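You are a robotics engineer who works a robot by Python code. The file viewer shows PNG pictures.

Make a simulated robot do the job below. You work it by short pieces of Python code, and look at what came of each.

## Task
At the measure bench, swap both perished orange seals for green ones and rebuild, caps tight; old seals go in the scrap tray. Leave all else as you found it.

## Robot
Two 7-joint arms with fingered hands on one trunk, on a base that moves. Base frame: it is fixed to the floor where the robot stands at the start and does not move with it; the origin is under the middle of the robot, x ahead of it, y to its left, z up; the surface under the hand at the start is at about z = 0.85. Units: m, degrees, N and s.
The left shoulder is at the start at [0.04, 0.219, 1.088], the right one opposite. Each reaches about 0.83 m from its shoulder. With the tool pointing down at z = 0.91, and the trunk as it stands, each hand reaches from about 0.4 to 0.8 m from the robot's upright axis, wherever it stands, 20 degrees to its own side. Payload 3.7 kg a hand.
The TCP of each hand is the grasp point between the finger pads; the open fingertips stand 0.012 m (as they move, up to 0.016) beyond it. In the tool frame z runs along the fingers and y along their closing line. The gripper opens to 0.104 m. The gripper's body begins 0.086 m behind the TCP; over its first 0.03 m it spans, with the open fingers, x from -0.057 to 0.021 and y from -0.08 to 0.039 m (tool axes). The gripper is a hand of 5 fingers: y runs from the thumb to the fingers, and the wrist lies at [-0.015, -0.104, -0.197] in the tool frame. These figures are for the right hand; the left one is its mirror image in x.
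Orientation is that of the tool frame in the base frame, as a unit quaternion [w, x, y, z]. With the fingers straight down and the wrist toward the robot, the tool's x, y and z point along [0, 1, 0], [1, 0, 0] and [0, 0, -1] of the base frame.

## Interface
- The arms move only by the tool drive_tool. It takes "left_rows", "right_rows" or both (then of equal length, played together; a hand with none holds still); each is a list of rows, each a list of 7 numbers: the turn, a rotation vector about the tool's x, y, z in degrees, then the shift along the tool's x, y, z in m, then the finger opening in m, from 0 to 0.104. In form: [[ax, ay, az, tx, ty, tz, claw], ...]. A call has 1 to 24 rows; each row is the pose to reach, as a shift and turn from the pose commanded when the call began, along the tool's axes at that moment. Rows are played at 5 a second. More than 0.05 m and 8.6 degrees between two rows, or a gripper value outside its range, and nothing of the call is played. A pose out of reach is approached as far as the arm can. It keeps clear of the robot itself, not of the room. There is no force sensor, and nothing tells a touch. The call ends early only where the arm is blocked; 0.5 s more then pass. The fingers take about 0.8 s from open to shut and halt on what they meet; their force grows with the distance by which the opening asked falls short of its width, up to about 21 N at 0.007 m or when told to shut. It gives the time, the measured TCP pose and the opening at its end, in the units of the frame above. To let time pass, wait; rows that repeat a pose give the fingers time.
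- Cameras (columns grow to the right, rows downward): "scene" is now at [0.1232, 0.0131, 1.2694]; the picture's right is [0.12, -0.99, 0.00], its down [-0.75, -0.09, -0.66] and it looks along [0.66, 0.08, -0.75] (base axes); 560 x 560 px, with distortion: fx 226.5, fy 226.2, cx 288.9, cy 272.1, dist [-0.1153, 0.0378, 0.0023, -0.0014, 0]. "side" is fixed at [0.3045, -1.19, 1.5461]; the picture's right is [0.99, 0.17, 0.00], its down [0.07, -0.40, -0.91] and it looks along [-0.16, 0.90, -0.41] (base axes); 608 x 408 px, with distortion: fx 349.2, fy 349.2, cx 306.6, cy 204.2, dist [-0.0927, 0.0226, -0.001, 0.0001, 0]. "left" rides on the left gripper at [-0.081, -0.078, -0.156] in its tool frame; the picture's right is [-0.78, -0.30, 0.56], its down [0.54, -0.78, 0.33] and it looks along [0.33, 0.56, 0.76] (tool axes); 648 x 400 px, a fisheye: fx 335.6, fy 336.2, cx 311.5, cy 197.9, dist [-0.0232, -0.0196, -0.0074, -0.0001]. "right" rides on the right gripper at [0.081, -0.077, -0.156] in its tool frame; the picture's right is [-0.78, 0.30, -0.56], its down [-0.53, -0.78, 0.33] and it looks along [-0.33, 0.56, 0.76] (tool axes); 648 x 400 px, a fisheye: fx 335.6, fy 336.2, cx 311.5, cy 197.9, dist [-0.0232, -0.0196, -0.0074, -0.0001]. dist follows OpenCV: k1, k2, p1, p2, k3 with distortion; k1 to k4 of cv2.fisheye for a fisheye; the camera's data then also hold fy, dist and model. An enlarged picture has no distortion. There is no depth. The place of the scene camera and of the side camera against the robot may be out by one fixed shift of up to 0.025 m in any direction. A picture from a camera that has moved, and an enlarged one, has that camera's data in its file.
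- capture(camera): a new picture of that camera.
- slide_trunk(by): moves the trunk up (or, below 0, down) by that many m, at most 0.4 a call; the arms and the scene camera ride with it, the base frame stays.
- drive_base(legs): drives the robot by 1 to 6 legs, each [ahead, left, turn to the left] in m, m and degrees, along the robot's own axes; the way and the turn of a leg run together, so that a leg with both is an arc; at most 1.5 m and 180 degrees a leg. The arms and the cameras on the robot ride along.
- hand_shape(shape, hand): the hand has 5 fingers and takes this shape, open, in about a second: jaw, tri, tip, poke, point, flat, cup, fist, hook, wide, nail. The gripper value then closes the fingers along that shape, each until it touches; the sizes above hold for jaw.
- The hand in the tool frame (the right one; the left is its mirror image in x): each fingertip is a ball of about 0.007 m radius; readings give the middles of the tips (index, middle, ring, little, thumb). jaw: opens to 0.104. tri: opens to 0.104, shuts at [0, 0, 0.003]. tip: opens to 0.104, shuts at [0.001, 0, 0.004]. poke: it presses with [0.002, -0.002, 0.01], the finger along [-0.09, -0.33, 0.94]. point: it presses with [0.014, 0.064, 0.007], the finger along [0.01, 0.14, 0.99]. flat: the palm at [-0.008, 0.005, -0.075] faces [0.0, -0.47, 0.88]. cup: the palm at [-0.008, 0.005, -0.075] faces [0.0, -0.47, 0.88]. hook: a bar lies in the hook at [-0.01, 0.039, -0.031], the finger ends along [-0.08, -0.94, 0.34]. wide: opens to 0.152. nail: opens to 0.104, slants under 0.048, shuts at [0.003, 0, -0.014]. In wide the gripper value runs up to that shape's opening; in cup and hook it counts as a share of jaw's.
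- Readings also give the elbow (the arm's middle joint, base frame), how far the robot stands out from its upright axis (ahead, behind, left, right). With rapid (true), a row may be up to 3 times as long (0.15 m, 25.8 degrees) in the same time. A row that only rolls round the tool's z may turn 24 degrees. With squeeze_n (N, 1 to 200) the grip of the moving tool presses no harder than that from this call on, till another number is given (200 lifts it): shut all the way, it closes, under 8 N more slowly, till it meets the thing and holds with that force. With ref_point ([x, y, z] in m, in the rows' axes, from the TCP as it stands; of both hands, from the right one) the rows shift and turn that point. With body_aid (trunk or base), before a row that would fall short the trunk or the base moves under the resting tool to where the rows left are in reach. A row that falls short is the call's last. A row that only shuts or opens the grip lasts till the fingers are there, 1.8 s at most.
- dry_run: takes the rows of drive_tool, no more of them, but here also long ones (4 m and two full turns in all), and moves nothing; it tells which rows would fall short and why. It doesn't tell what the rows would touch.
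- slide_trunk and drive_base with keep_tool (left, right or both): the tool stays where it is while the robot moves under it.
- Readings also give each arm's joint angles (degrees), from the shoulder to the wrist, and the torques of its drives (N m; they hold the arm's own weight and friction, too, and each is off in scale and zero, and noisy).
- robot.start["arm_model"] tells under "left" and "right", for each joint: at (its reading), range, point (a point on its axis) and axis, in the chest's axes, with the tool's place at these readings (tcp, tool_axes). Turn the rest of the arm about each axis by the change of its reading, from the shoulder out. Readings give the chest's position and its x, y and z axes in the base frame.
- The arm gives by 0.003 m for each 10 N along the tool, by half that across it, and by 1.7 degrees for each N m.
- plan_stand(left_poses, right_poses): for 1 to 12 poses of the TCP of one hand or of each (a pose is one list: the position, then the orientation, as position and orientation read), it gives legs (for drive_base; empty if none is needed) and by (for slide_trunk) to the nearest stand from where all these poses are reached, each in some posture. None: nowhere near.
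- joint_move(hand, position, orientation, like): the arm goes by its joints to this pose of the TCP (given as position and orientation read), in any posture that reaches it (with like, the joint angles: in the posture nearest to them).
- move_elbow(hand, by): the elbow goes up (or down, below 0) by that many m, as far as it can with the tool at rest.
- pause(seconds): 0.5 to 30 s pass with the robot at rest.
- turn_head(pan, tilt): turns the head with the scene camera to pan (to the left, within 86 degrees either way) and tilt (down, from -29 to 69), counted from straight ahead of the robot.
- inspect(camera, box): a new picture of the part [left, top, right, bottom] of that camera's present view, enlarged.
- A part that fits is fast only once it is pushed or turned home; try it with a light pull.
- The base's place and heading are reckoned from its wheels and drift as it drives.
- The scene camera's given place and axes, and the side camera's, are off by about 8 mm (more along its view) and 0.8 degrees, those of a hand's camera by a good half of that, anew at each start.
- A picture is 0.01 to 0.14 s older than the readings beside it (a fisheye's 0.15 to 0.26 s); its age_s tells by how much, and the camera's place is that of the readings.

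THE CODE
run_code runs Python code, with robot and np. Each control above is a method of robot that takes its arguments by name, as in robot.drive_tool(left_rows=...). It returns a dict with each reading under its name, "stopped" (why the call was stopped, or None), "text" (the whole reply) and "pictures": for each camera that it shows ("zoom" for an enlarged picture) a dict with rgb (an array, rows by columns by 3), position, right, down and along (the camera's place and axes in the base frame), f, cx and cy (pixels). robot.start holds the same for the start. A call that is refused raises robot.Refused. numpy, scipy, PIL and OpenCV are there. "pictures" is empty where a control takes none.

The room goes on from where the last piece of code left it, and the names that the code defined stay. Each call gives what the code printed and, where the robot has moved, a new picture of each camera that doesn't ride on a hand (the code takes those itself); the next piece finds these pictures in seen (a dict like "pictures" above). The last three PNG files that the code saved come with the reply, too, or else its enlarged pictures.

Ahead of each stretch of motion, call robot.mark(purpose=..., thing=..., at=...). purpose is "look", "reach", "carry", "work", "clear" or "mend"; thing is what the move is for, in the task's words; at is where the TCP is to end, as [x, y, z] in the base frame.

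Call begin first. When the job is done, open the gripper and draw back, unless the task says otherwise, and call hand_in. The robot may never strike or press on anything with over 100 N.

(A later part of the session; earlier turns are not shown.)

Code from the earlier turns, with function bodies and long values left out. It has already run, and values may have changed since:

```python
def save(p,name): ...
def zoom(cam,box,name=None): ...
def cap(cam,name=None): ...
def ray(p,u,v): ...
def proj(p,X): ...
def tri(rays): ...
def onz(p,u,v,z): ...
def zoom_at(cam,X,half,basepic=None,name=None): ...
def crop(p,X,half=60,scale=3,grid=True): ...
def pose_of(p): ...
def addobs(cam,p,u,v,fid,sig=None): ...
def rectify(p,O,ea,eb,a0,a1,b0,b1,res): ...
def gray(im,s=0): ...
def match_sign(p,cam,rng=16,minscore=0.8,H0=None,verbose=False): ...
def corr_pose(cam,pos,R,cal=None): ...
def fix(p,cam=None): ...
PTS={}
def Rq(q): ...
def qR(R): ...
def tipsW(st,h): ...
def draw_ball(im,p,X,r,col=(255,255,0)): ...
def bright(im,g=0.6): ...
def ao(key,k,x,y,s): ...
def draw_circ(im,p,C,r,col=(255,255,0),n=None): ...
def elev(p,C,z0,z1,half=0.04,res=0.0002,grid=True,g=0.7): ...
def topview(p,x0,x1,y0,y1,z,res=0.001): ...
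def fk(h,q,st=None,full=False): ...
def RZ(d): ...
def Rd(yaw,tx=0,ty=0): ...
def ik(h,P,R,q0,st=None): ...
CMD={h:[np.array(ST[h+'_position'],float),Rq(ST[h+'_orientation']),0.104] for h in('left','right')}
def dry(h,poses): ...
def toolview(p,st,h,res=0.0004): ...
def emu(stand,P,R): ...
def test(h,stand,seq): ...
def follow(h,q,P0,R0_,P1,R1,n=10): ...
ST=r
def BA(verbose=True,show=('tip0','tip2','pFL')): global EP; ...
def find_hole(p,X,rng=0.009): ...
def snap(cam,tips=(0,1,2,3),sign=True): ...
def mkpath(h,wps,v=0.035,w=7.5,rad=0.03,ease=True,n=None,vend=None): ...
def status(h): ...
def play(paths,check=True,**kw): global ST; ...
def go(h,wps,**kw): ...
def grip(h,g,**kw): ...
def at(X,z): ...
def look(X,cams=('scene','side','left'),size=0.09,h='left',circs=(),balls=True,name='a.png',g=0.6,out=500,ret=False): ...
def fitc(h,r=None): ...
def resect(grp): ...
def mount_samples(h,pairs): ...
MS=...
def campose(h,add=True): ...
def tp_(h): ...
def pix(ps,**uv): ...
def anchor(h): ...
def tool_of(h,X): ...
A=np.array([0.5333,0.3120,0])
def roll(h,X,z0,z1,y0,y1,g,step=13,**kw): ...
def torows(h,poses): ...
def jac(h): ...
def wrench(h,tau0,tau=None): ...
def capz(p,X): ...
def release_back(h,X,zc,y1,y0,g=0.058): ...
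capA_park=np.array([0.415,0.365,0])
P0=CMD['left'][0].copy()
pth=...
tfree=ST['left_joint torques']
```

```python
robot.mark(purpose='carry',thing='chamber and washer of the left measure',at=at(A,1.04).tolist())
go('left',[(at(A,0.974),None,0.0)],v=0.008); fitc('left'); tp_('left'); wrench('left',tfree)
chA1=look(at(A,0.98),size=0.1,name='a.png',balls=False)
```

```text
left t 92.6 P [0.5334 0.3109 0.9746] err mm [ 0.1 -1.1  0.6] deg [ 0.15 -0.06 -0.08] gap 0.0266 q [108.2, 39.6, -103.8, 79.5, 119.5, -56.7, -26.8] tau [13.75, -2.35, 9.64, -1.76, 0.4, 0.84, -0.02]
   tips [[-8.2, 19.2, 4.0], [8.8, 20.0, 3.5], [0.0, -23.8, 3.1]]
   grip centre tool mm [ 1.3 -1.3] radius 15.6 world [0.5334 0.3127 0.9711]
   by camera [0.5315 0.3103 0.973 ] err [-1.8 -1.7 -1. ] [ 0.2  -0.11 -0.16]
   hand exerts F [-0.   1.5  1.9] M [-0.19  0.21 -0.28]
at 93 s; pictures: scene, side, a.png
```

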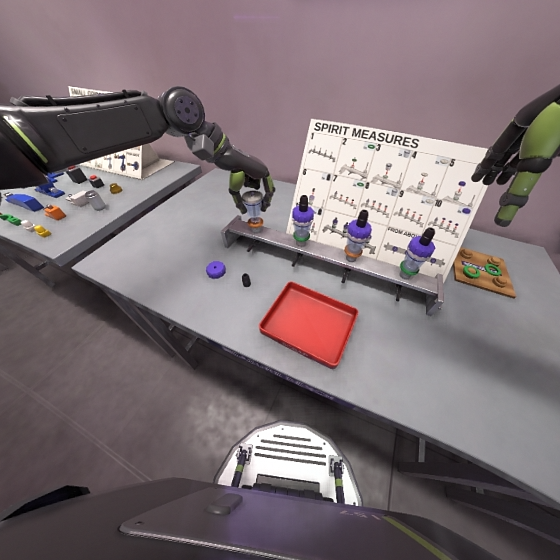

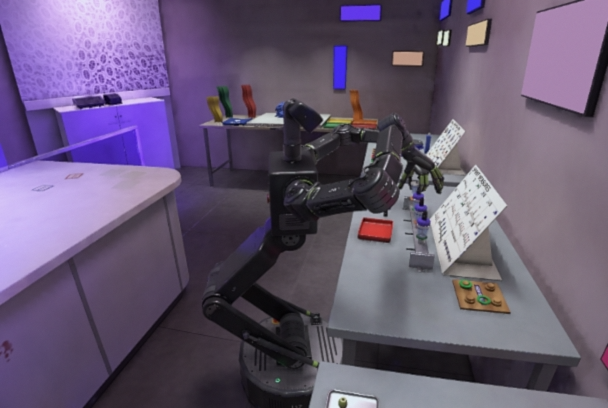

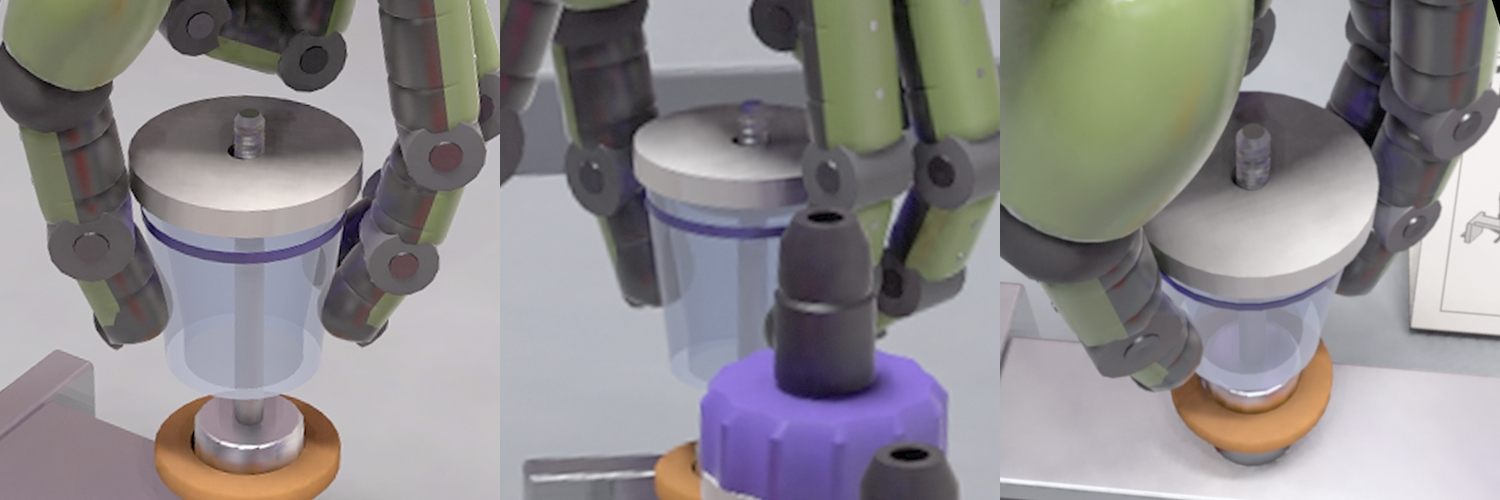

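```python
ST=robot.hand_shape(shape='tri',hand='right')
campose('right'); mount_samples('right',MS['right'])
CMD['right'][0]=np.array([0.4848,-0.0821,1.125]); CMD['right'][1]=campose('right',False)[1]; print(campose('right',False)[0],ST['right_position'])
holdA=np.array([0.47,0.53,1.045])
robot.mark(purpose='reach',thing='orange seal of the left measure',at=at(A,0.937).tolist())
pl=mkpath('left',[(at(A,0.99),None,0),(at(A,1.055),None,0),(holdA,None,0)],v=[0.007,0.014,0.025],rad=0.012)
pr=mkpath('right',[(at(A,1.09)+[-0.01,-0.03,0],Rd(40),0.058),(at(A,1.035),Rd(40),0.058)],v=[0.035,0.018])
pr=[tuple(CMD['right'])]*7+pr; print(len(pl),len(pr))
play({'left':pl,'right':pr}); tp_('right')
snap('right',tips=(1,2,3)); BA()
ps=look(at(A,0.985),cams=('scene','side','right'),h='right',circs=[(at(A,0.934),0.019),(at(A,1.011),0.002)],size=0.16,name='b.png')
ps2=look(holdA+[0,0,0.015],cams=('scene','left'),size=0.1,balls=False,name='a.png')
```

```text
right [[ 0.0797 -0.0779 -0.1555]
 [ 0.0797 -0.0778 -0.1544]
 [ 0.0808 -0.0794 -0.1541]]
[ 0.485  -0.0818  1.1257] [0.4859, -0.0824, 1.1261]
18 23
left t 99.3 P [0.47   0.5289 1.0465] err mm [ 0.  -1.1  1.5] deg [ 0.04 -0.11 -0.08] gap 0.0257 q [113.1, 50.7, -100.3, 52.6, 127.8, -84.3, -56.5] tau [11.89, -4.72, 7.65, -0.31, 0.59, 0.67, 0.09]
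   tips [[-8.8, 18.0, 4.3], [8.8, 20.0, 3.5], [0.0, -23.8, 3.1]]
right t 99.3 P [0.5322 0.3112 1.0378] err mm [-1.1 -0.8  2.8] deg [-0.05 -0.1  -0.05] gap 0.0577 q [108.2, -5.2, -88.9, 58.9, -99.0, 70.6, -136.8] tau [14.81, 1.6, 7.05, -0.21, -0.27, -0.48, -0.16]
   tips [[9.2, 36.4, 4.4], [-10.0, 35.6, 4.3], [-0.3, -36.3, 3.1]]
   by camera [0.5312 0.3129 1.0364] err [-2.1  0.9  1.4] [-0.02 -0.05  0.07]
right [('sign', 8)]
scene [ 0.12  0.59 -0.31] [-2.1  2.8 12.2] sd [0.9 0.8 0.9] rms 0.21
side [ 0.62 -0.52  0.38] [14.7 13.  15.4] sd [3.3 2.6 2.8] rms 0.28
left [0.09 0.08 0.28] [ 5.3 -2.5 -0.8] sd [0.6 0.5 0.8] rms 0.25
right [ 0.27 -0.03 -0.18] [ 0.  -4.  10.2] sd [0.6 0.6 0.8] rms 0.16
EP [0.1404 1.1117] 0.29467155300657794 snap {('left', 0): (0.05, 0.7), ('left', 2): (0.11, 1.3), ('left', 4): (0.04, 0.8), ('left', 5): (0.06, 0.6), ('left', 8): (0.07, 1.6), ('right', 0): (0.03, 0.3), ('right', 3): (0.02, 0.1), ('right', 7): (0.01, 0.2), ('right', 9): (0.01, 0.1), ('scene', 0): (0.03, 0.6), ('scene', 1): (0.01, 0.3), ('scene', 6): (0.01, 0.3)}
bad []
tip0 [0.5335 0.312  1.0297] [0.6 0.5 0.8]
tip2 [0.5258 0.0719 1.0296] [0.6 0.5 0.8]
pFL [ 0.644  -0.2258  0.8723] [1.3 1.  1.3]
at 99 s; pictures: scene, side, b.png, a.png
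```

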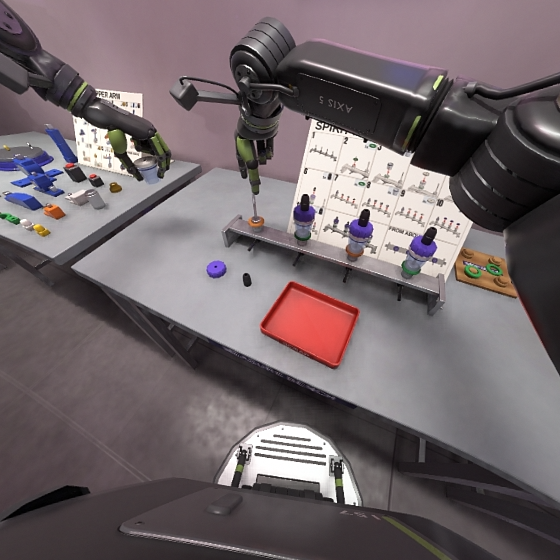

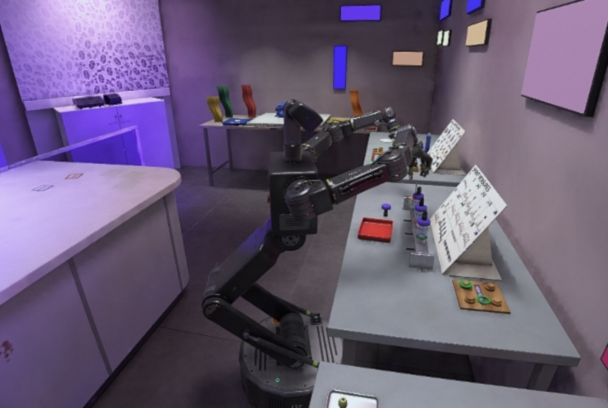

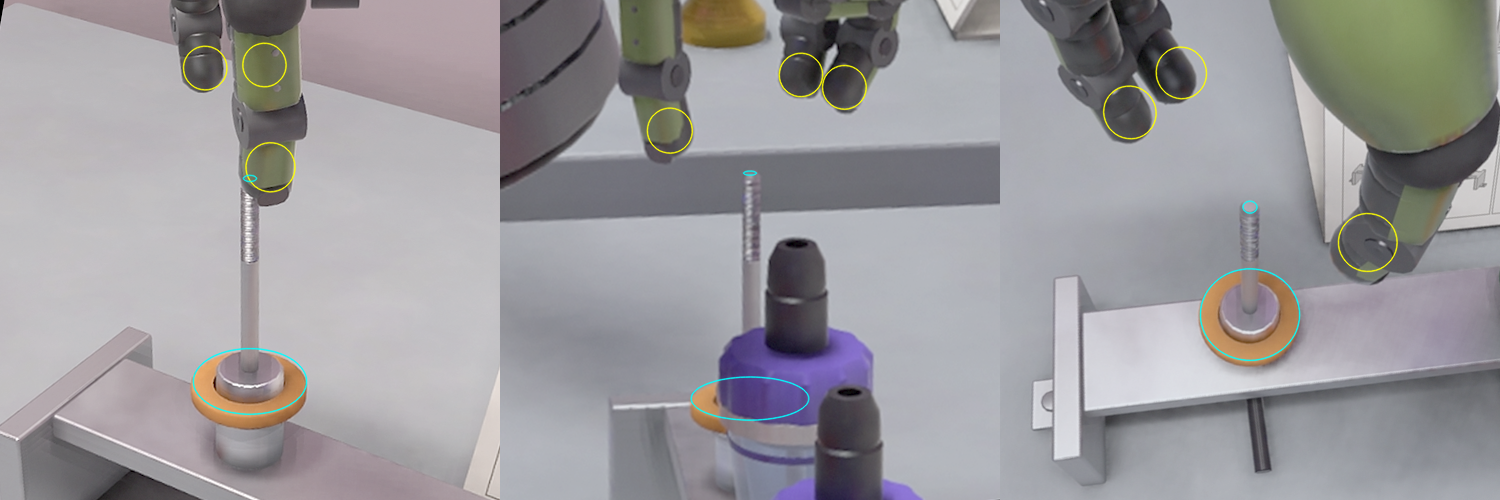

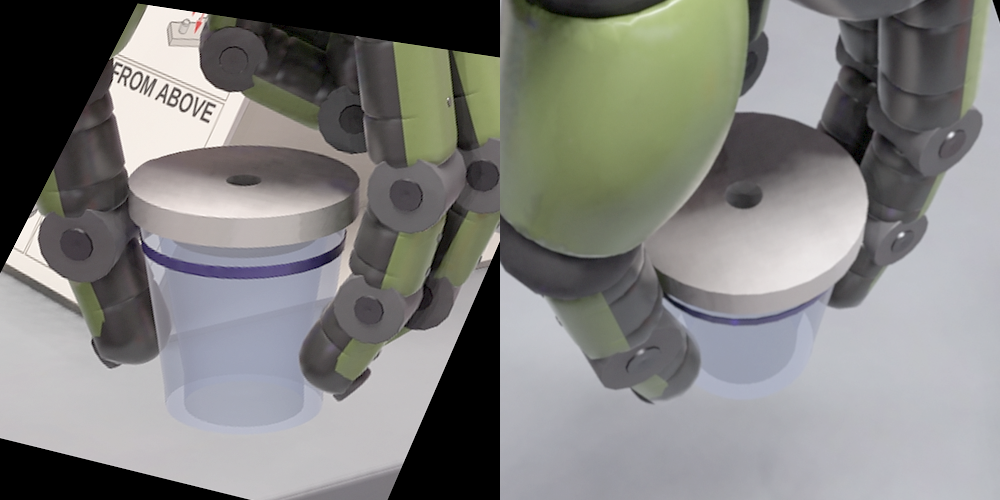

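```python
CMD['right'][0]=CMD['right'][0]+[-0.0013,0.0004,0.0015]
q,e=ik('right',at(A,0.936),Rd(40),np.array(ST['right_joint angles'])); print(q,np.round(fk('right',q,full=True)[2],3))
go('right',[(at(A,0.96),Rd(40),0.058),(at(A,0.9362),Rd(40),0.058)],v=[0.02,0.008]); tp_('right'); tfreeR=ST['right_joint torques']; print(ST['right_elbow'])
ps=look(at(A,0.965),cams=('scene','left','right'),h='right',circs=[(at(A,0.9335),0.019)],size=0.13,name='b.png')
```

```text
[  99.3406   -3.5338  -95.079    65.0387 -106.8149   62.9552 -129.5798] [[ 0.101 -0.11   1.087]
 [ 0.12  -0.176  1.087]
 [ 0.208 -0.145  1.102]
 [ 0.41  -0.055  1.136]
 [ 0.44   0.036  1.138]
 [ 0.463  0.233  1.133]
 [ 0.488  0.255  1.089]]
right t 101.5 P [0.533  0.3107 0.935 ] err mm [-0.3 -1.3 -1.2] deg [-0.05 -0.1  -0.05] gap 0.0577 q [97.8, -2.9, -93.2, 66.2, -109.4, 64.2, -129.2] tau [15.74, 0.64, 7.3, 0.92, -0.38, -0.36, -0.04]
   tips [[9.2, 36.4, 4.4], [-10.0, 35.6, 4.3], [-0.3, -36.3, 3.1]]
   by camera [0.533  0.3129 0.9358] err [-0.3  0.9 -0.4] [-0.1  -0.06  0.05]
[0.4099, -0.0593, 1.1326]
at 101 s; pictures: scene, side, b.png
```

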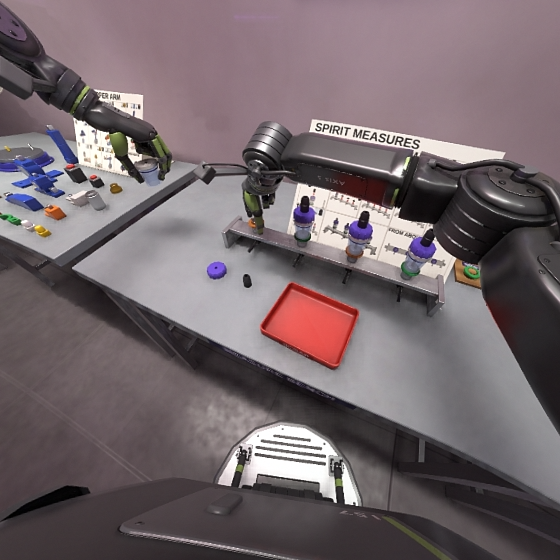

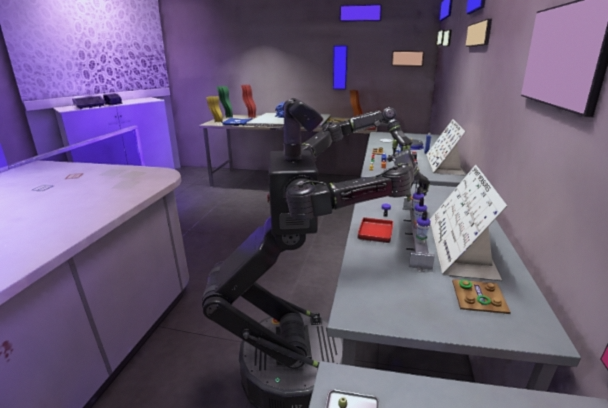

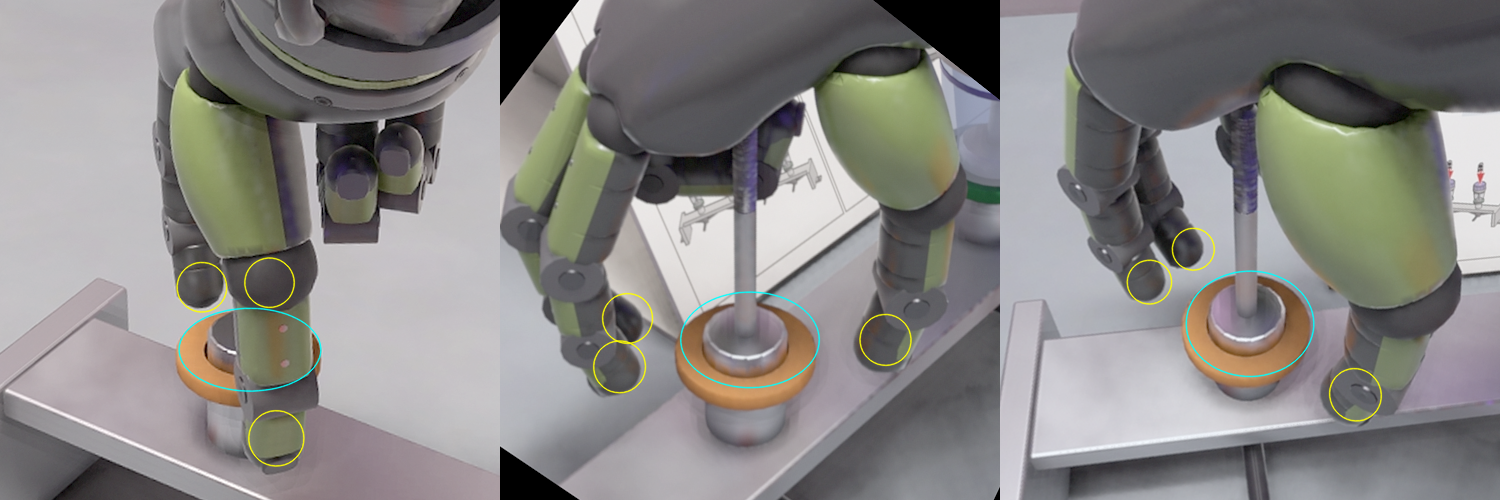

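```python
grip('right',0.0,squeeze_n=7); fitc('right')
ps=look(at(A,0.94),cams=('scene','left','right'),h='right',size=0.08,balls=False,name='a.png')
robot.mark(purpose='carry',thing='orange seal of the left measure',at=[0.385,0.10,0.87])
go('right',[(at(A,0.956),None,0.0)],v=0.006); fitc('right'); wrench('right',tfreeR)
ps=look(at(A,0.95),cams=('scene','left','right'),h='right',size=0.08,balls=False,name='b.png')
```

```text
right t 103.2 P [0.5329 0.3112 0.9355] err mm [-0.4 -0.8 -0.7] deg [-0.05 -0.1   0.05] gap 0.0301 q [97.9, -3.0, -93.2, 66.2, -109.4, 64.2, -129.2] tau [15.54, 1.52, 7.48, 1.12, -0.16, -0.15, -0.13]
   tips [[9.4, 21.4, 4.7], [-9.2, 22.8, 4.5], [0.0, -25.1, 2.5]]
   grip centre tool mm [-1.6 -0.6] radius 17.6 world [0.5335 0.3096 0.9316]
right t 104.6 P [0.5347 0.3112 0.9562] err mm [ 1.4 -0.8  0.2] deg [ 0.    0.   -0.05] gap 0.0299 q [99.6, -3.2, -91.9, 65.3, -107.7, 65.7, -130.6] tau [15.5, 1.52, 7.55, 0.6, -0.33, -0.43, -0.08]
   tips [[9.4, 21.4, 4.7], [-8.8, 21.9, 3.4], [0.0, -25.1, 2.5]]
   grip centre tool mm [-0.3 -0.8] radius 17.3 world [0.5343 0.3104 0.9527]
   hand exerts F [ 0.9 -0.3  0.1] M [0.09 0.2  0.16]
at 105 s; pictures: scene, side, a.png, b.png
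```

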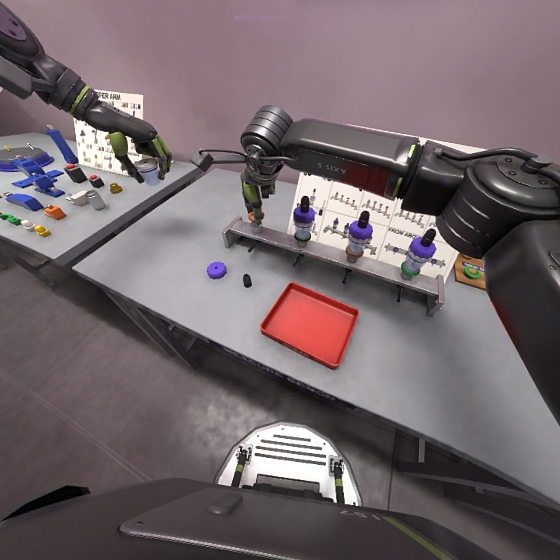

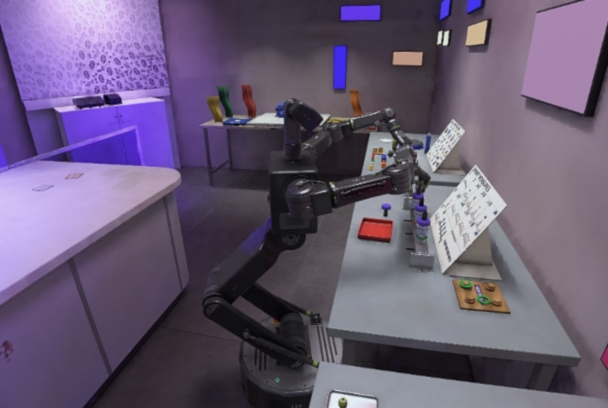

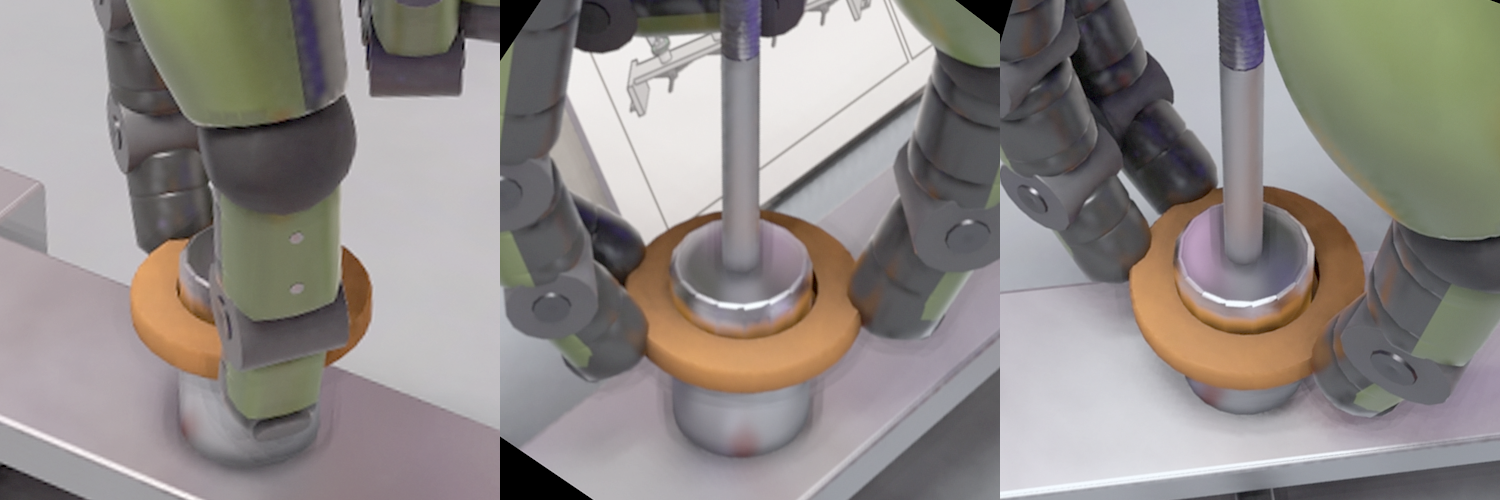

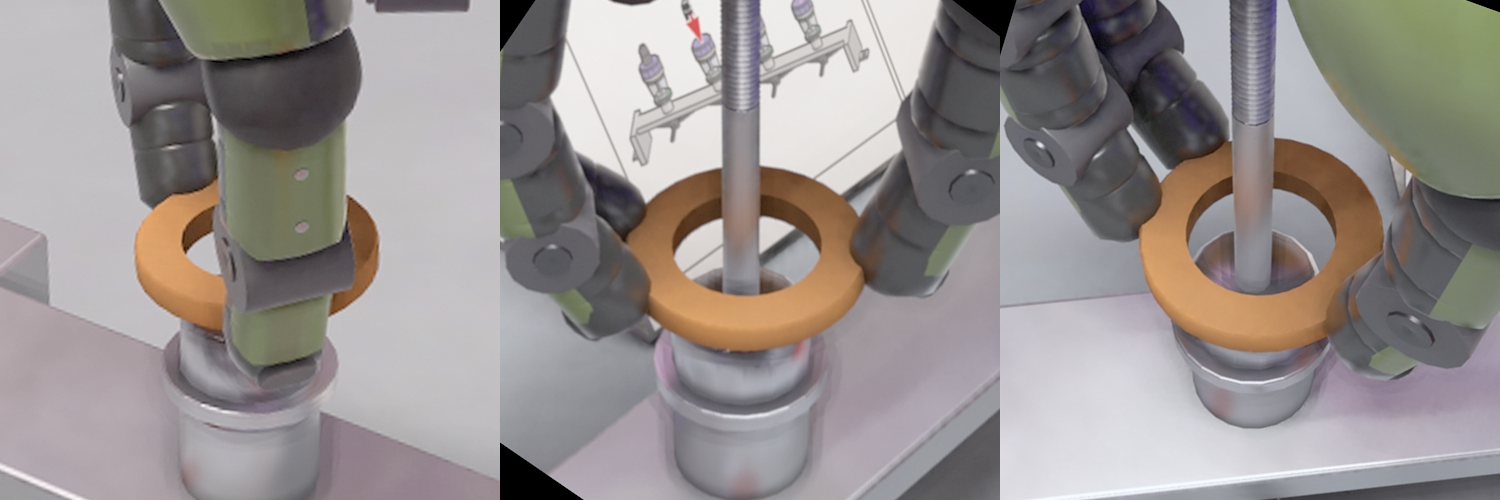

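```python
T1=np.array([0.385,0.135,0])
ok=go('right',[(at(A,1.03),None,0),(at(A,1.06),None,0),(np.array([0.43,0.19,1.04]),Rd(40),0),(at(T1,0.94),Rd(40),0),(at(T1,0.866),Rd(40),0)],v=[0.016,0.025,0.035,0.035,0.018],rad=0.025); tp_('right')
ps=look(at(T1,0.86),cams=('scene','side','right'),h='right',size=0.16,balls=False,name='b.png')
```

```text
right t 109.5 P [0.3845 0.132  0.8673] err mm [-0.5 -3.   1.3] deg [ 0.01 -0.26  0.1 ] gap 0.0299 q [93.5, 25.1, -98.9, 128.6, -129.8, 77.0, -94.3] tau [10.55, 0.89, 6.77, 1.5, -0.48, 0.01, -0.06]
   tips [[9.4, 21.4, 4.7], [-8.8, 21.9, 3.4], [0.0, -25.1, 2.5]]
   by camera [0.3848 0.1332 0.8669] err [-0.2 -1.8  0.9] [-0.12 -0.06  0.09]
at 110 s; pictures: scene, side, b.png
```

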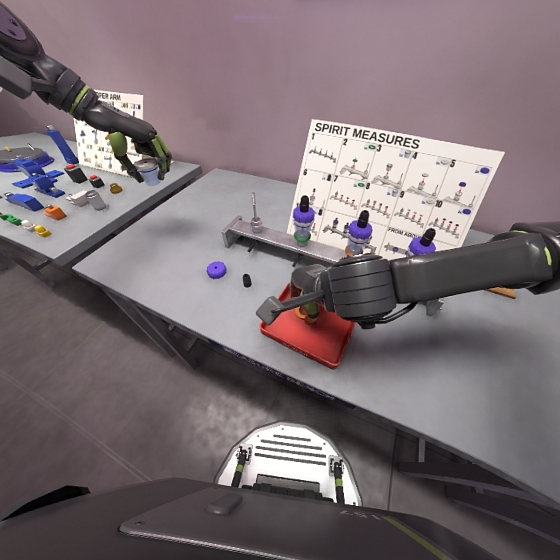

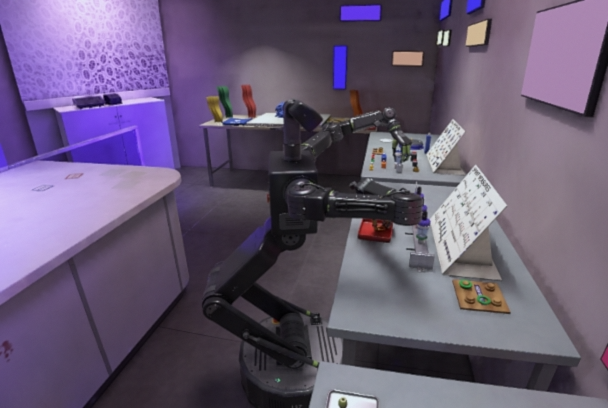

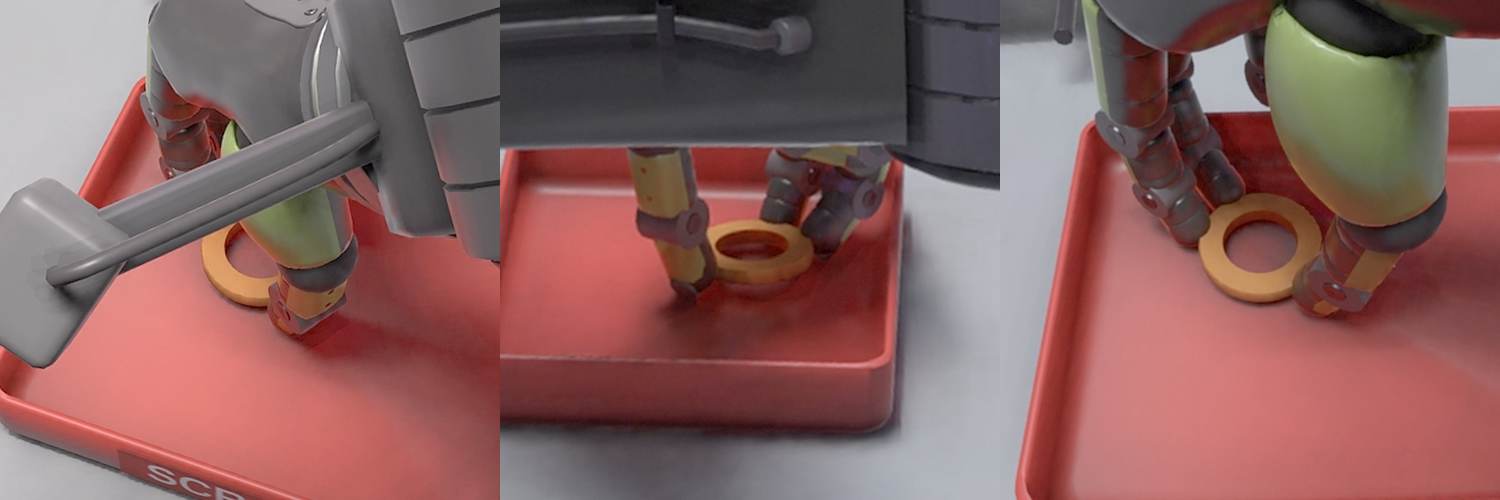

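```python
def segd(p,a,b):
    t=np.clip((p-a)@(b-a)/((b-a)@(b-a)),0,1); return np.linalg.norm(p-a-t*(b-a))
sgn=np.array([0.865,-0.0377,-0.5004]); sga=np.array([0.0436,0.999,0]); sgb=np.cross(sgn,sga); sgb*=np.sign(sgb[2])
SGc=np.mean([v for k,v in PTS.items() if k.startswith('sg')],0)
S_br=np.array([0.583,-0.168,0.853]); S_br-=sgn*((S_br-SGc)@sgn)
SIGN=np.array([S_br+a*sga+b*sgb for a in np.linspace(0,0.425,30) for b in np.linspace(0,0.315,22)])
OBST=np.vstack([SIGN]+[[at(PTS['tip%d'%i],z) for z in (1.03,1.0)] for i in range(4)])
def clear(h,path,every=2):
    q=np.array(ST[h+'_joint angles'],float); worst={}
    for k,(P,R,g) in enumerate(path):
        q,e=ik(h,P,R,q)
        if k%every and k!=len(path)-1: continue
        pts=fk(h,q,full=True)[2]; s=1 if h=='right' else -1
        segs={'upper':(pts[1],pts[3],0.06),'fore':(pts[3],pts[5],0.055),'wrist':(pts[5],P+R@[-0.015*s,-0.055,-0.13],0.045),'palm':(P+R@[-0.018*s,-0.04,-0.11],P+R@[-0.018*s,0.02,-0.07],0.04),'cam':(P+R@[0.081*s,-0.077,-0.156],P+R@[0.085*s,-0.085,-0.17],0.022)}
        for n,(a,b,r) in segs.items():
            t=np.clip((OBST-a)@(b-a)/((b-a)@(b-a)),0,1); d=np.linalg.norm(OBST-a-t[:,None]*(b-a),axis=1)-r
            if n not in worst or d.min()<worst[n][0]: worst[n]=(round(float(d.min()),3),k,'sign' if d.argmin()<len(SIGN) else 'tip%d'%((d.argmin()-len(SIGN))//2))
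    print(h,worst,q.round(0))
print(ST['right_elbow']); clear('right',[CMD['right']])
CMD['right'][0]=CMD['right'][0]+[0,-0.0008,0.0005]
robot.mark(purpose='clear',thing='orange seal of the left measure',at=at(T1,0.95).tolist())
grip('right',0.054)
ring1=PTS['pFL']+[0.0005,-0.0006,0]; ring1[2]=0
pr=mkpath('right',[(at(T1,0.96),None,0.054),(np.array([0.43,-0.12,1.0]),Rd(20),0.054),(np.array([0.55,-0.245,0.99]),Rd(12),0.054),(at(ring1,0.95),Rd(12),0.054),(at(ring1,0.90),Rd(12),0.054)],v=[0.03,0.04,0.04,0.035,0.018],rad=0.05)
print(len(pr)); clear('right',pr); print(dry('right',pr[:24]).split('\n')[0])
```

```text
[0.4328, -0.2146, 1.1041]
right {'upper': (0.136, 0, 'tip3'), 'fore': (0.101, 0, 'tip3'), 'wrist': (0.129, 0, 'tip2'), 'palm': (0.105, 0, 'tip2'), 'cam': (0.238, 0, 'tip1')} [  93.   24.  -99.  128. -130.   77.  -94.]
right t 111.2 P [0.3847 0.132  0.8669] err mm [-0.3 -2.2  0.4] deg [ 0.06 -0.15 -0.05] gap 0.0453 q [93.4, 25.1, -98.9, 128.6, -129.8, 77.0, -94.3] tau [11.11, 0.36, 7.2, 2.18, -0.33, 0.1, -0.11]
   tips [[9.2, 32.2, 4.3], [-9.0, 30.2, 2.2], [1.3, -26.8, 2.6]]
22
right {'upper': (0.142, 0, 'tip3'), 'fore': (0.107, 0, 'tip3'), 'wrist': (0.068, 21, 'sign'), 'palm': (0.029, 18, 'sign'), 'cam': (0.099, 21, 'tip3')} [  94.   73.  -94.   97. -108.   58. -147.]
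every row is in reach
at 111 s; pictures: scene, side
```

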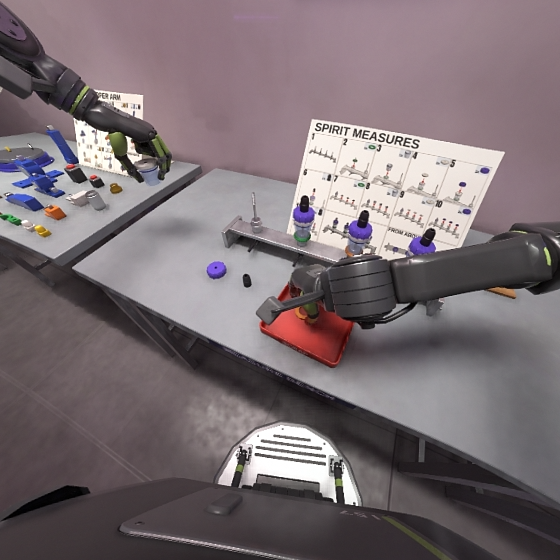

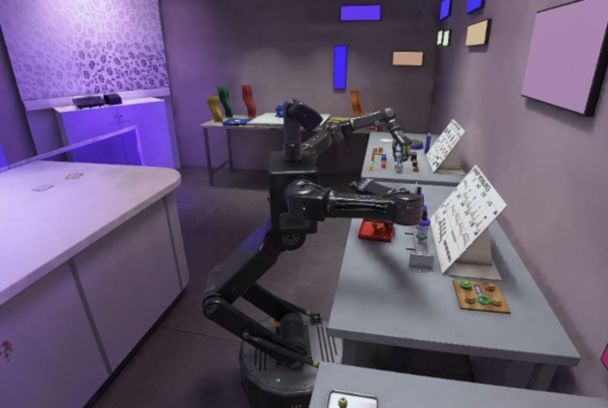

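```python
ps=look(at(T1,0.86),cams=('scene','side','right'),h='right',size=0.09,balls=False,name='b.png')
print(ST['text'])
```

```text
t: 111.2
left_position: [0.4711, 0.5281, 1.0444]
left_orientation: [-0.001, 0.924, 0.382, 0.001]
left_finger_gap: 0.0276
left_shape: tri
left_fingertips: [[-0.0086, 0.0194, 0.0036], [0.0088, 0.02, 0.0035], [0.025, -0.0053, -0.0657], [0.0364, -0.0052, -0.0699], [-0.001, -0.0242, 0.0031]]
left_joint angles: [112.6, 50.9, -100.3, 52.8, 127.9, -84.0, -56.7]
left_joint torques: [12.86, -4.85, 7.41, -0.03, 0.6, 0.6, 0.08]
left_elbow: [0.134, 0.5207, 1.1684]
right_position: [0.3847, 0.132, 0.8669]
right_orientation: [0.001, 0.423, 0.906, 0.001]
right_finger_gap: 0.0453
right_shape: tri
right_fingertips: [[0.0092, 0.0322, 0.0043], [-0.009, 0.0302, 0.0022], [-0.0252, -0.0074, -0.0601], [-0.0358, -0.0072, -0.0661], [0.0013, -0.0268, 0.0026]]
right_joint angles: [93.4, 25.1, -98.9, 128.6, -129.8, 77.0, -94.3]
right_joint torques: [11.11, 0.36, 7.2, 2.18, -0.33, 0.1, -0.11]
right_elbow: [0.4328, -0.2146, 1.1041]
right joints allow a turn about the tool's z of: [300.0, -50.0]
trunk travel left (down, up): [-0.326, 0.145]
robot x, y, heading: [0.023, 0.0244, 15.6]
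stands out: [0.63, 0.385, 0.522, 0.397]
chest position: [0.0246, 0.0253, 1.0898]
chest axes: [[0.9645, 0.2642, -0.0021], [-0.2642, 0.9645, -0.0015], [0.0016, 0.002, 1.0]]
head pan, tilt: [6.8, 48.6]
at 111 s; pictures: b.png
```

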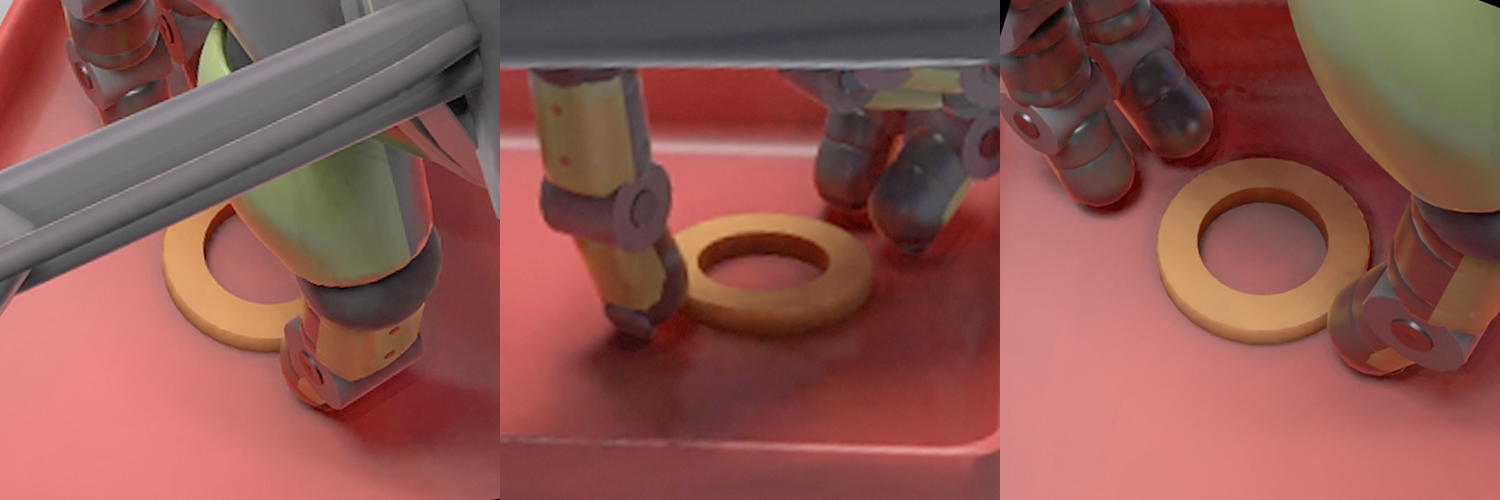

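```python
robot.mark(purpose='reach',thing='green seal on the peg',at=at(ring1,0.874).tolist())
pr=[(at(T1,0.872),Rd(40),0.054)]+pr
play({'right':pr}); tp_('right')
snap('right',tips=(2,3)); snap('scene'); BA()
ps=look(at(ring1,0.88),cams=('scene','side','right'),h='right',size=0.12,circs=[(at(ring1,0.871),0.0193),(at(ring1,0.871),0.012)],name='b.png')
```

```text
right t 116.9 P [ 0.6452 -0.2259  0.8988] err mm [ 0.7  0.5 -1.2] deg [ 0.27 -0.22  0.09] gap 0.0535 q [92.4, 73.1, -92.0, 97.5, -108.5, 57.7, -146.9] tau [9.44, -0.58, 8.77, 1.61, -0.22, -0.49, -0.01]
   tips [[9.1, 33.8, 3.5], [-8.9, 33.8, 4.1], [0.1, -35.9, 2.9]]
   by camera [ 0.6447 -0.225   0.8984] err [ 0.2  1.4 -1.6] [ 0.11 -0.1   0.01]
right []
scene [(0, 0.52), (1, 0.98), (2, 0.98), (3, 0.98), ('sign', 35)]
scene [ 0.12  0.59 -0.31] [-2.1  2.7 12.4] sd [0.9 0.8 0.8] rms 0.19
side [ 0.62 -0.52  0.38] [14.8 13.1 15.3] sd [3.3 2.6 2.8] rms 0.28
left [0.09 0.08 0.28] [ 5.4 -2.5 -0.8] sd [0.6 0.5 0.8] rms 0.25
right [ 0.27 -0.03 -0.18] [ 0.  -4.  10.2] sd [0.6 0.6 0.8] rms 0.16
EP [0.0937 1.1005] 0.296584443739118 snap {('left', 0): (0.05, 0.7), ('left', 2): (0.11, 1.3), ('left', 4): (0.04, 0.8), ('left', 5): (0.06, 0.6), ('left', 8): (0.07, 1.6), ('right', 0): (0.03, 0.2), ('right', 3): (0.02, 0.1), ('right', 7): (0.01, 0.2), ('right', 9): (0.01, 0.1), ('scene', 0): (0.03, 0.7), ('scene', 1): (0.01, 0.2), ('scene', 6): (0.01, 0.2), ('scene', 11): (0.02, 0.3)}
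bad []
tip0 [0.5334 0.312  1.0297] [0.6 0.5 0.8]
tip2 [0.5258 0.0719 1.0296] [0.6 0.5 0.8]
pFL [ 0.644  -0.2258  0.8723] [1.3 1.  1.3]
at 117 s; pictures: scene, side, b.png
```

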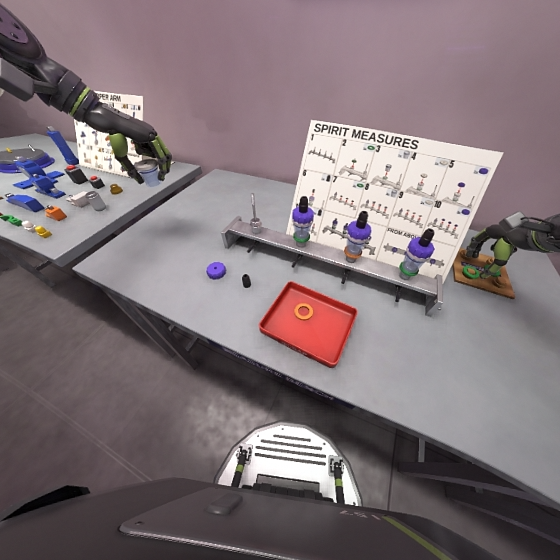

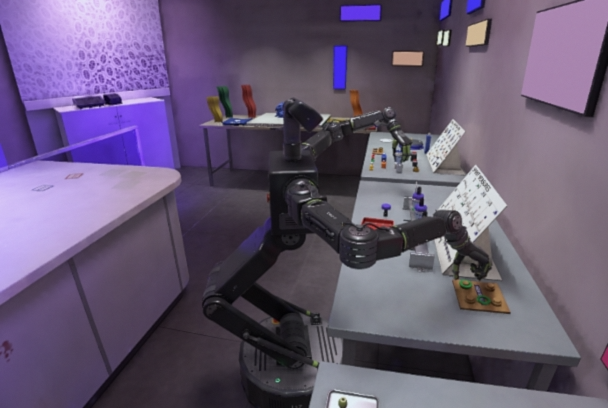

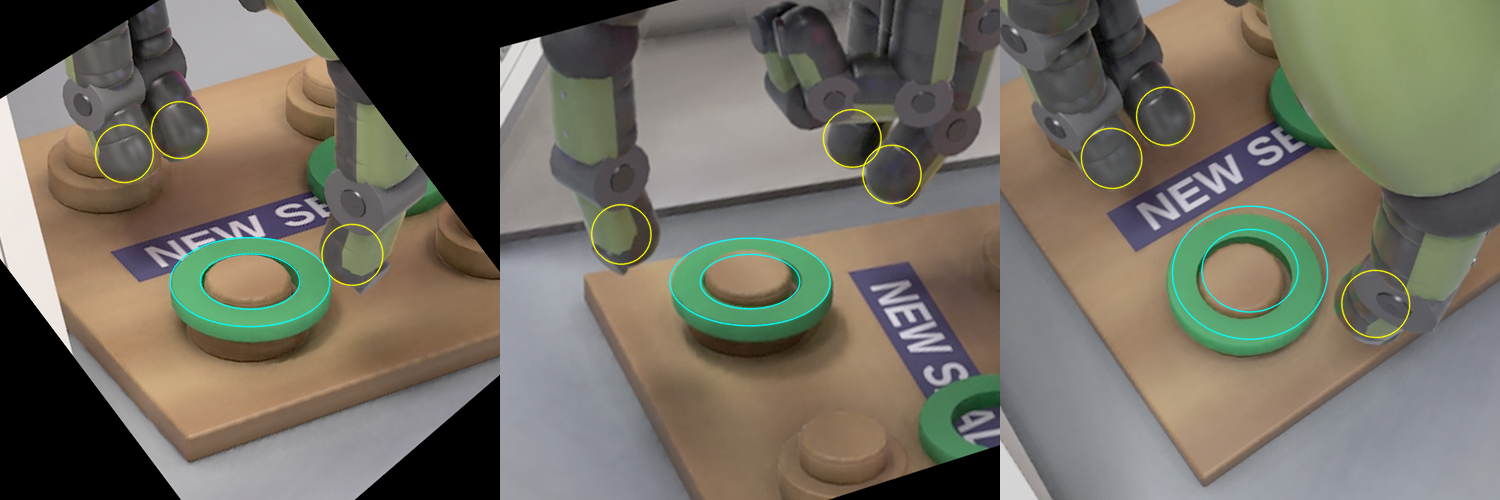

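```python
CMD['right'][0]=CMD['right'][0]+[0.0004,0.0006,-0.0012]
go('right',[(at(ring1,0.8718),None,0.054)],v=0.009); tp_('right')
grip('right',0.0,squeeze_n=7); fitc('right')
ps=look(at(ring1,0.872),cams=('scene','side','right'),h='right',size=0.08,balls=False,name='a.png')
robot.mark(purpose='carry',thing='green seal for the left measure',at=at(A,0.935).tolist())
go('right',[(at(ring1,0.895),None,0.0)],v=0.007); fitc('right')
ps=look(at(ring1,0.888),cams=('scene','side','right'),h='right',size=0.08,balls=False,name='b.png')
```

```text
right t 118.3 P [ 0.6443 -0.228   0.8736] err mm [-0.2 -1.6  1.8] deg [ 0.25 -0.06  0.09] gap 0.0535 q [89.4, 73.1, -93.0, 97.3, -110.6, 54.2, -145.6] tau [8.99, 0.98, 8.09, 1.56, -0.25, -0.7, -0.12]
   tips [[9.1, 33.8, 3.5], [-8.9, 33.8, 4.1], [0.1, -35.9, 2.9]]
   by camera [ 0.6443 -0.2276  0.8735] err [-0.2 -1.2  1.7] [0.2  0.   0.14]
right t 119.6 P [ 0.6444 -0.2281  0.8738] err mm [-0.1 -1.7  2. ] deg [ 0.25 -0.06  0.09] gap 0.0309 q [89.5, 73.1, -93.0, 97.3, -110.6, 54.2, -145.6] tau [9.01, 0.37, 8.72, 1.66, -0.23, -0.58, -0.07]
   tips [[9.9, 21.1, 4.0], [-9.4, 20.6, 3.7], [0.2, -25.6, 2.6]]
   grip centre tool mm [ 0.8 -1.4] radius 17.2 world [ 0.6429 -0.2276  0.8704]
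right t 121.0 P [ 0.6453 -0.2273  0.8965] err mm [ 0.8 -0.9  1.5] deg [ 0.25 -0.06  0.09] gap 0.0299 q [91.5, 73.1, -91.3, 97.3, -108.7, 57.5, -147.0] tau [10.15, -0.36, 9.14, 1.82, -0.21, -0.48, -0.01]
   tips [[9.9, 21.1, 4.0], [-9.4, 20.6, 3.7], [0.2, -25.6, 2.6]]
   grip centre tool mm [ 0.8 -1.4] radius 17.2 world [ 0.6438 -0.2268  0.8931]
at 121 s; pictures: scene, side, a.png, b.png
```

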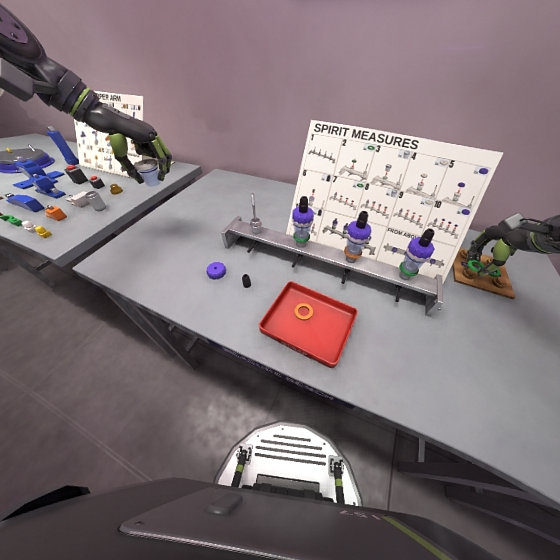

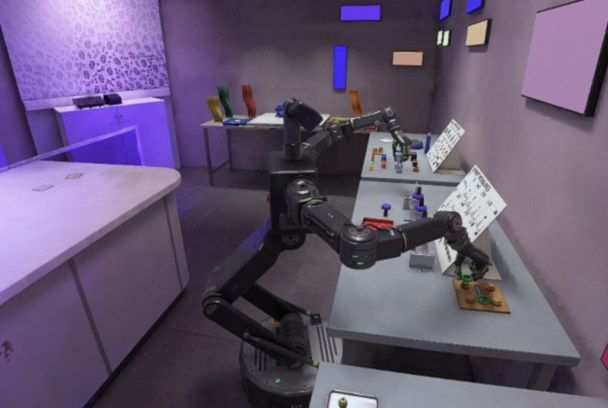

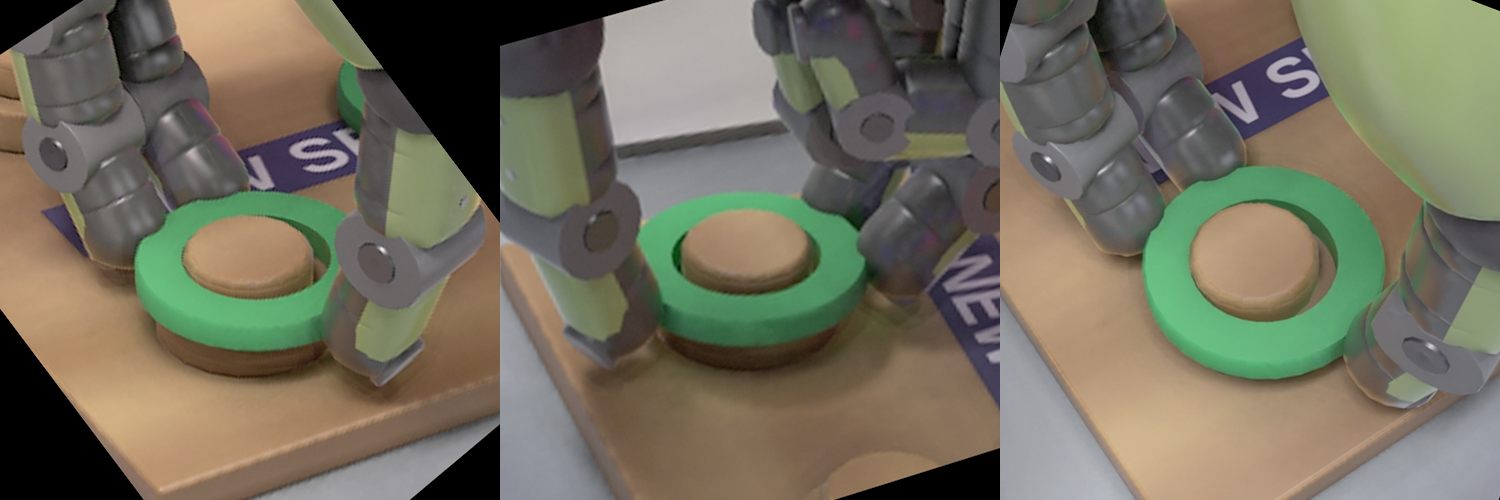

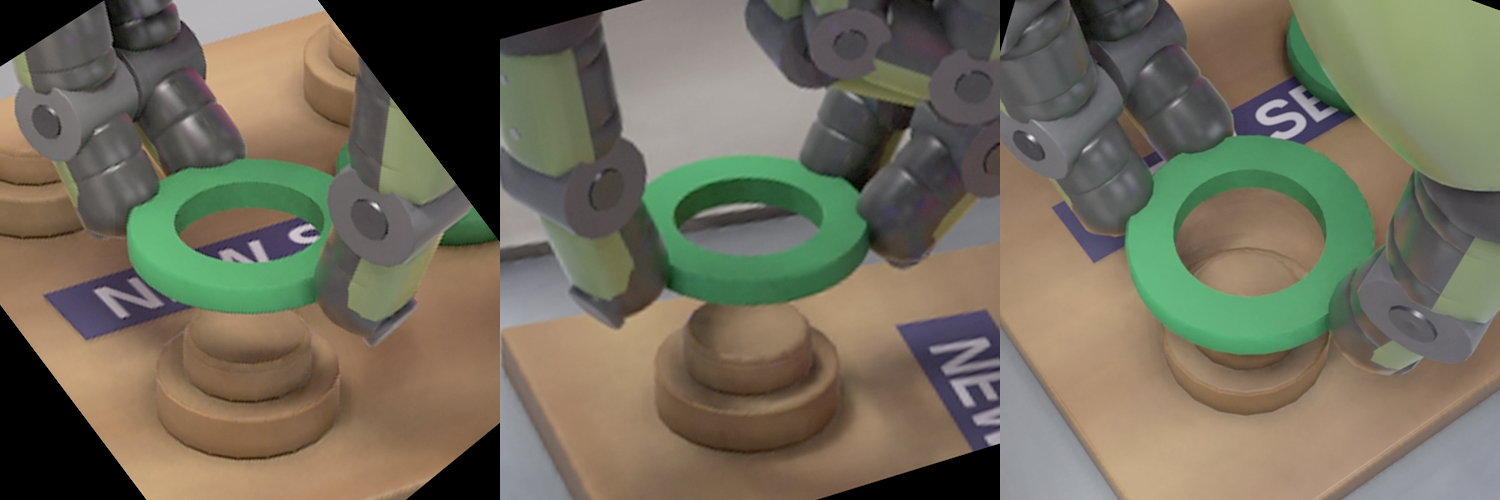

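```python
ringA_in=ps
CMD['right'][0]=CMD['right'][0]+[0.0002,-0.0008,0.0012]
pr=mkpath('right',[(at(ring1,0.97)+[-0.01,-0.005,0],None,0),(np.array([0.52,-0.22,1.05]),Rd(8),0),(np.array([0.46,0.0,1.08]),Rd(5),0),(at(A,1.075)+[-0.008,-0.03,0],Rd(5),0),(at(A,1.04),Rd(5),0)],v=[0.03,0.04,0.042,0.04,0.018],rad=0.05)
print(len(pr)); clear('right',pr); t=dry('right',pr[::2]+[(at(A,0.935),Rd(5),0)]).split('\n')[0]; print(t)
if 'short' not in t:
    play({'right':pr}); tp_('right')
    ps=look(at(A,1.02),cams=('scene','left','right'),h='right',size=0.09,balls=False,name='b.png',circs=[(at(A,1.0375),0.012)])
```

```text
23
right {'upper': (0.172, 18, 'tip3'), 'fore': (0.13, 0, 'sign'), 'wrist': (0.074, 0, 'sign'), 'palm': (0.031, 0, 'sign'), 'cam': (0.104, 0, 'tip3')} [ 109.  -18.  -90.   45. -108.   88. -108.]
every row is in reach
right t 126.0 P [0.532  0.3129 1.0384] err mm [-1.3  0.9 -1.6] deg [-0.16 -0.01  0.27] gap 0.0299 q [110.6, -16.8, -92.2, 47.0, -105.6, 86.8, -106.4] tau [15.32, 3.71, 5.07, 0.19, -0.59, -0.28, -0.01]
   tips [[9.9, 21.1, 4.0], [-9.1, 20.3, 3.8], [0.2, -25.6, 2.6]]
   by camera [0.532  0.314  1.0385] err [-1.3  2.  -1.5] [-0.12 -0.05  0.23]
at 126 s; pictures: scene, side, b.png
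```

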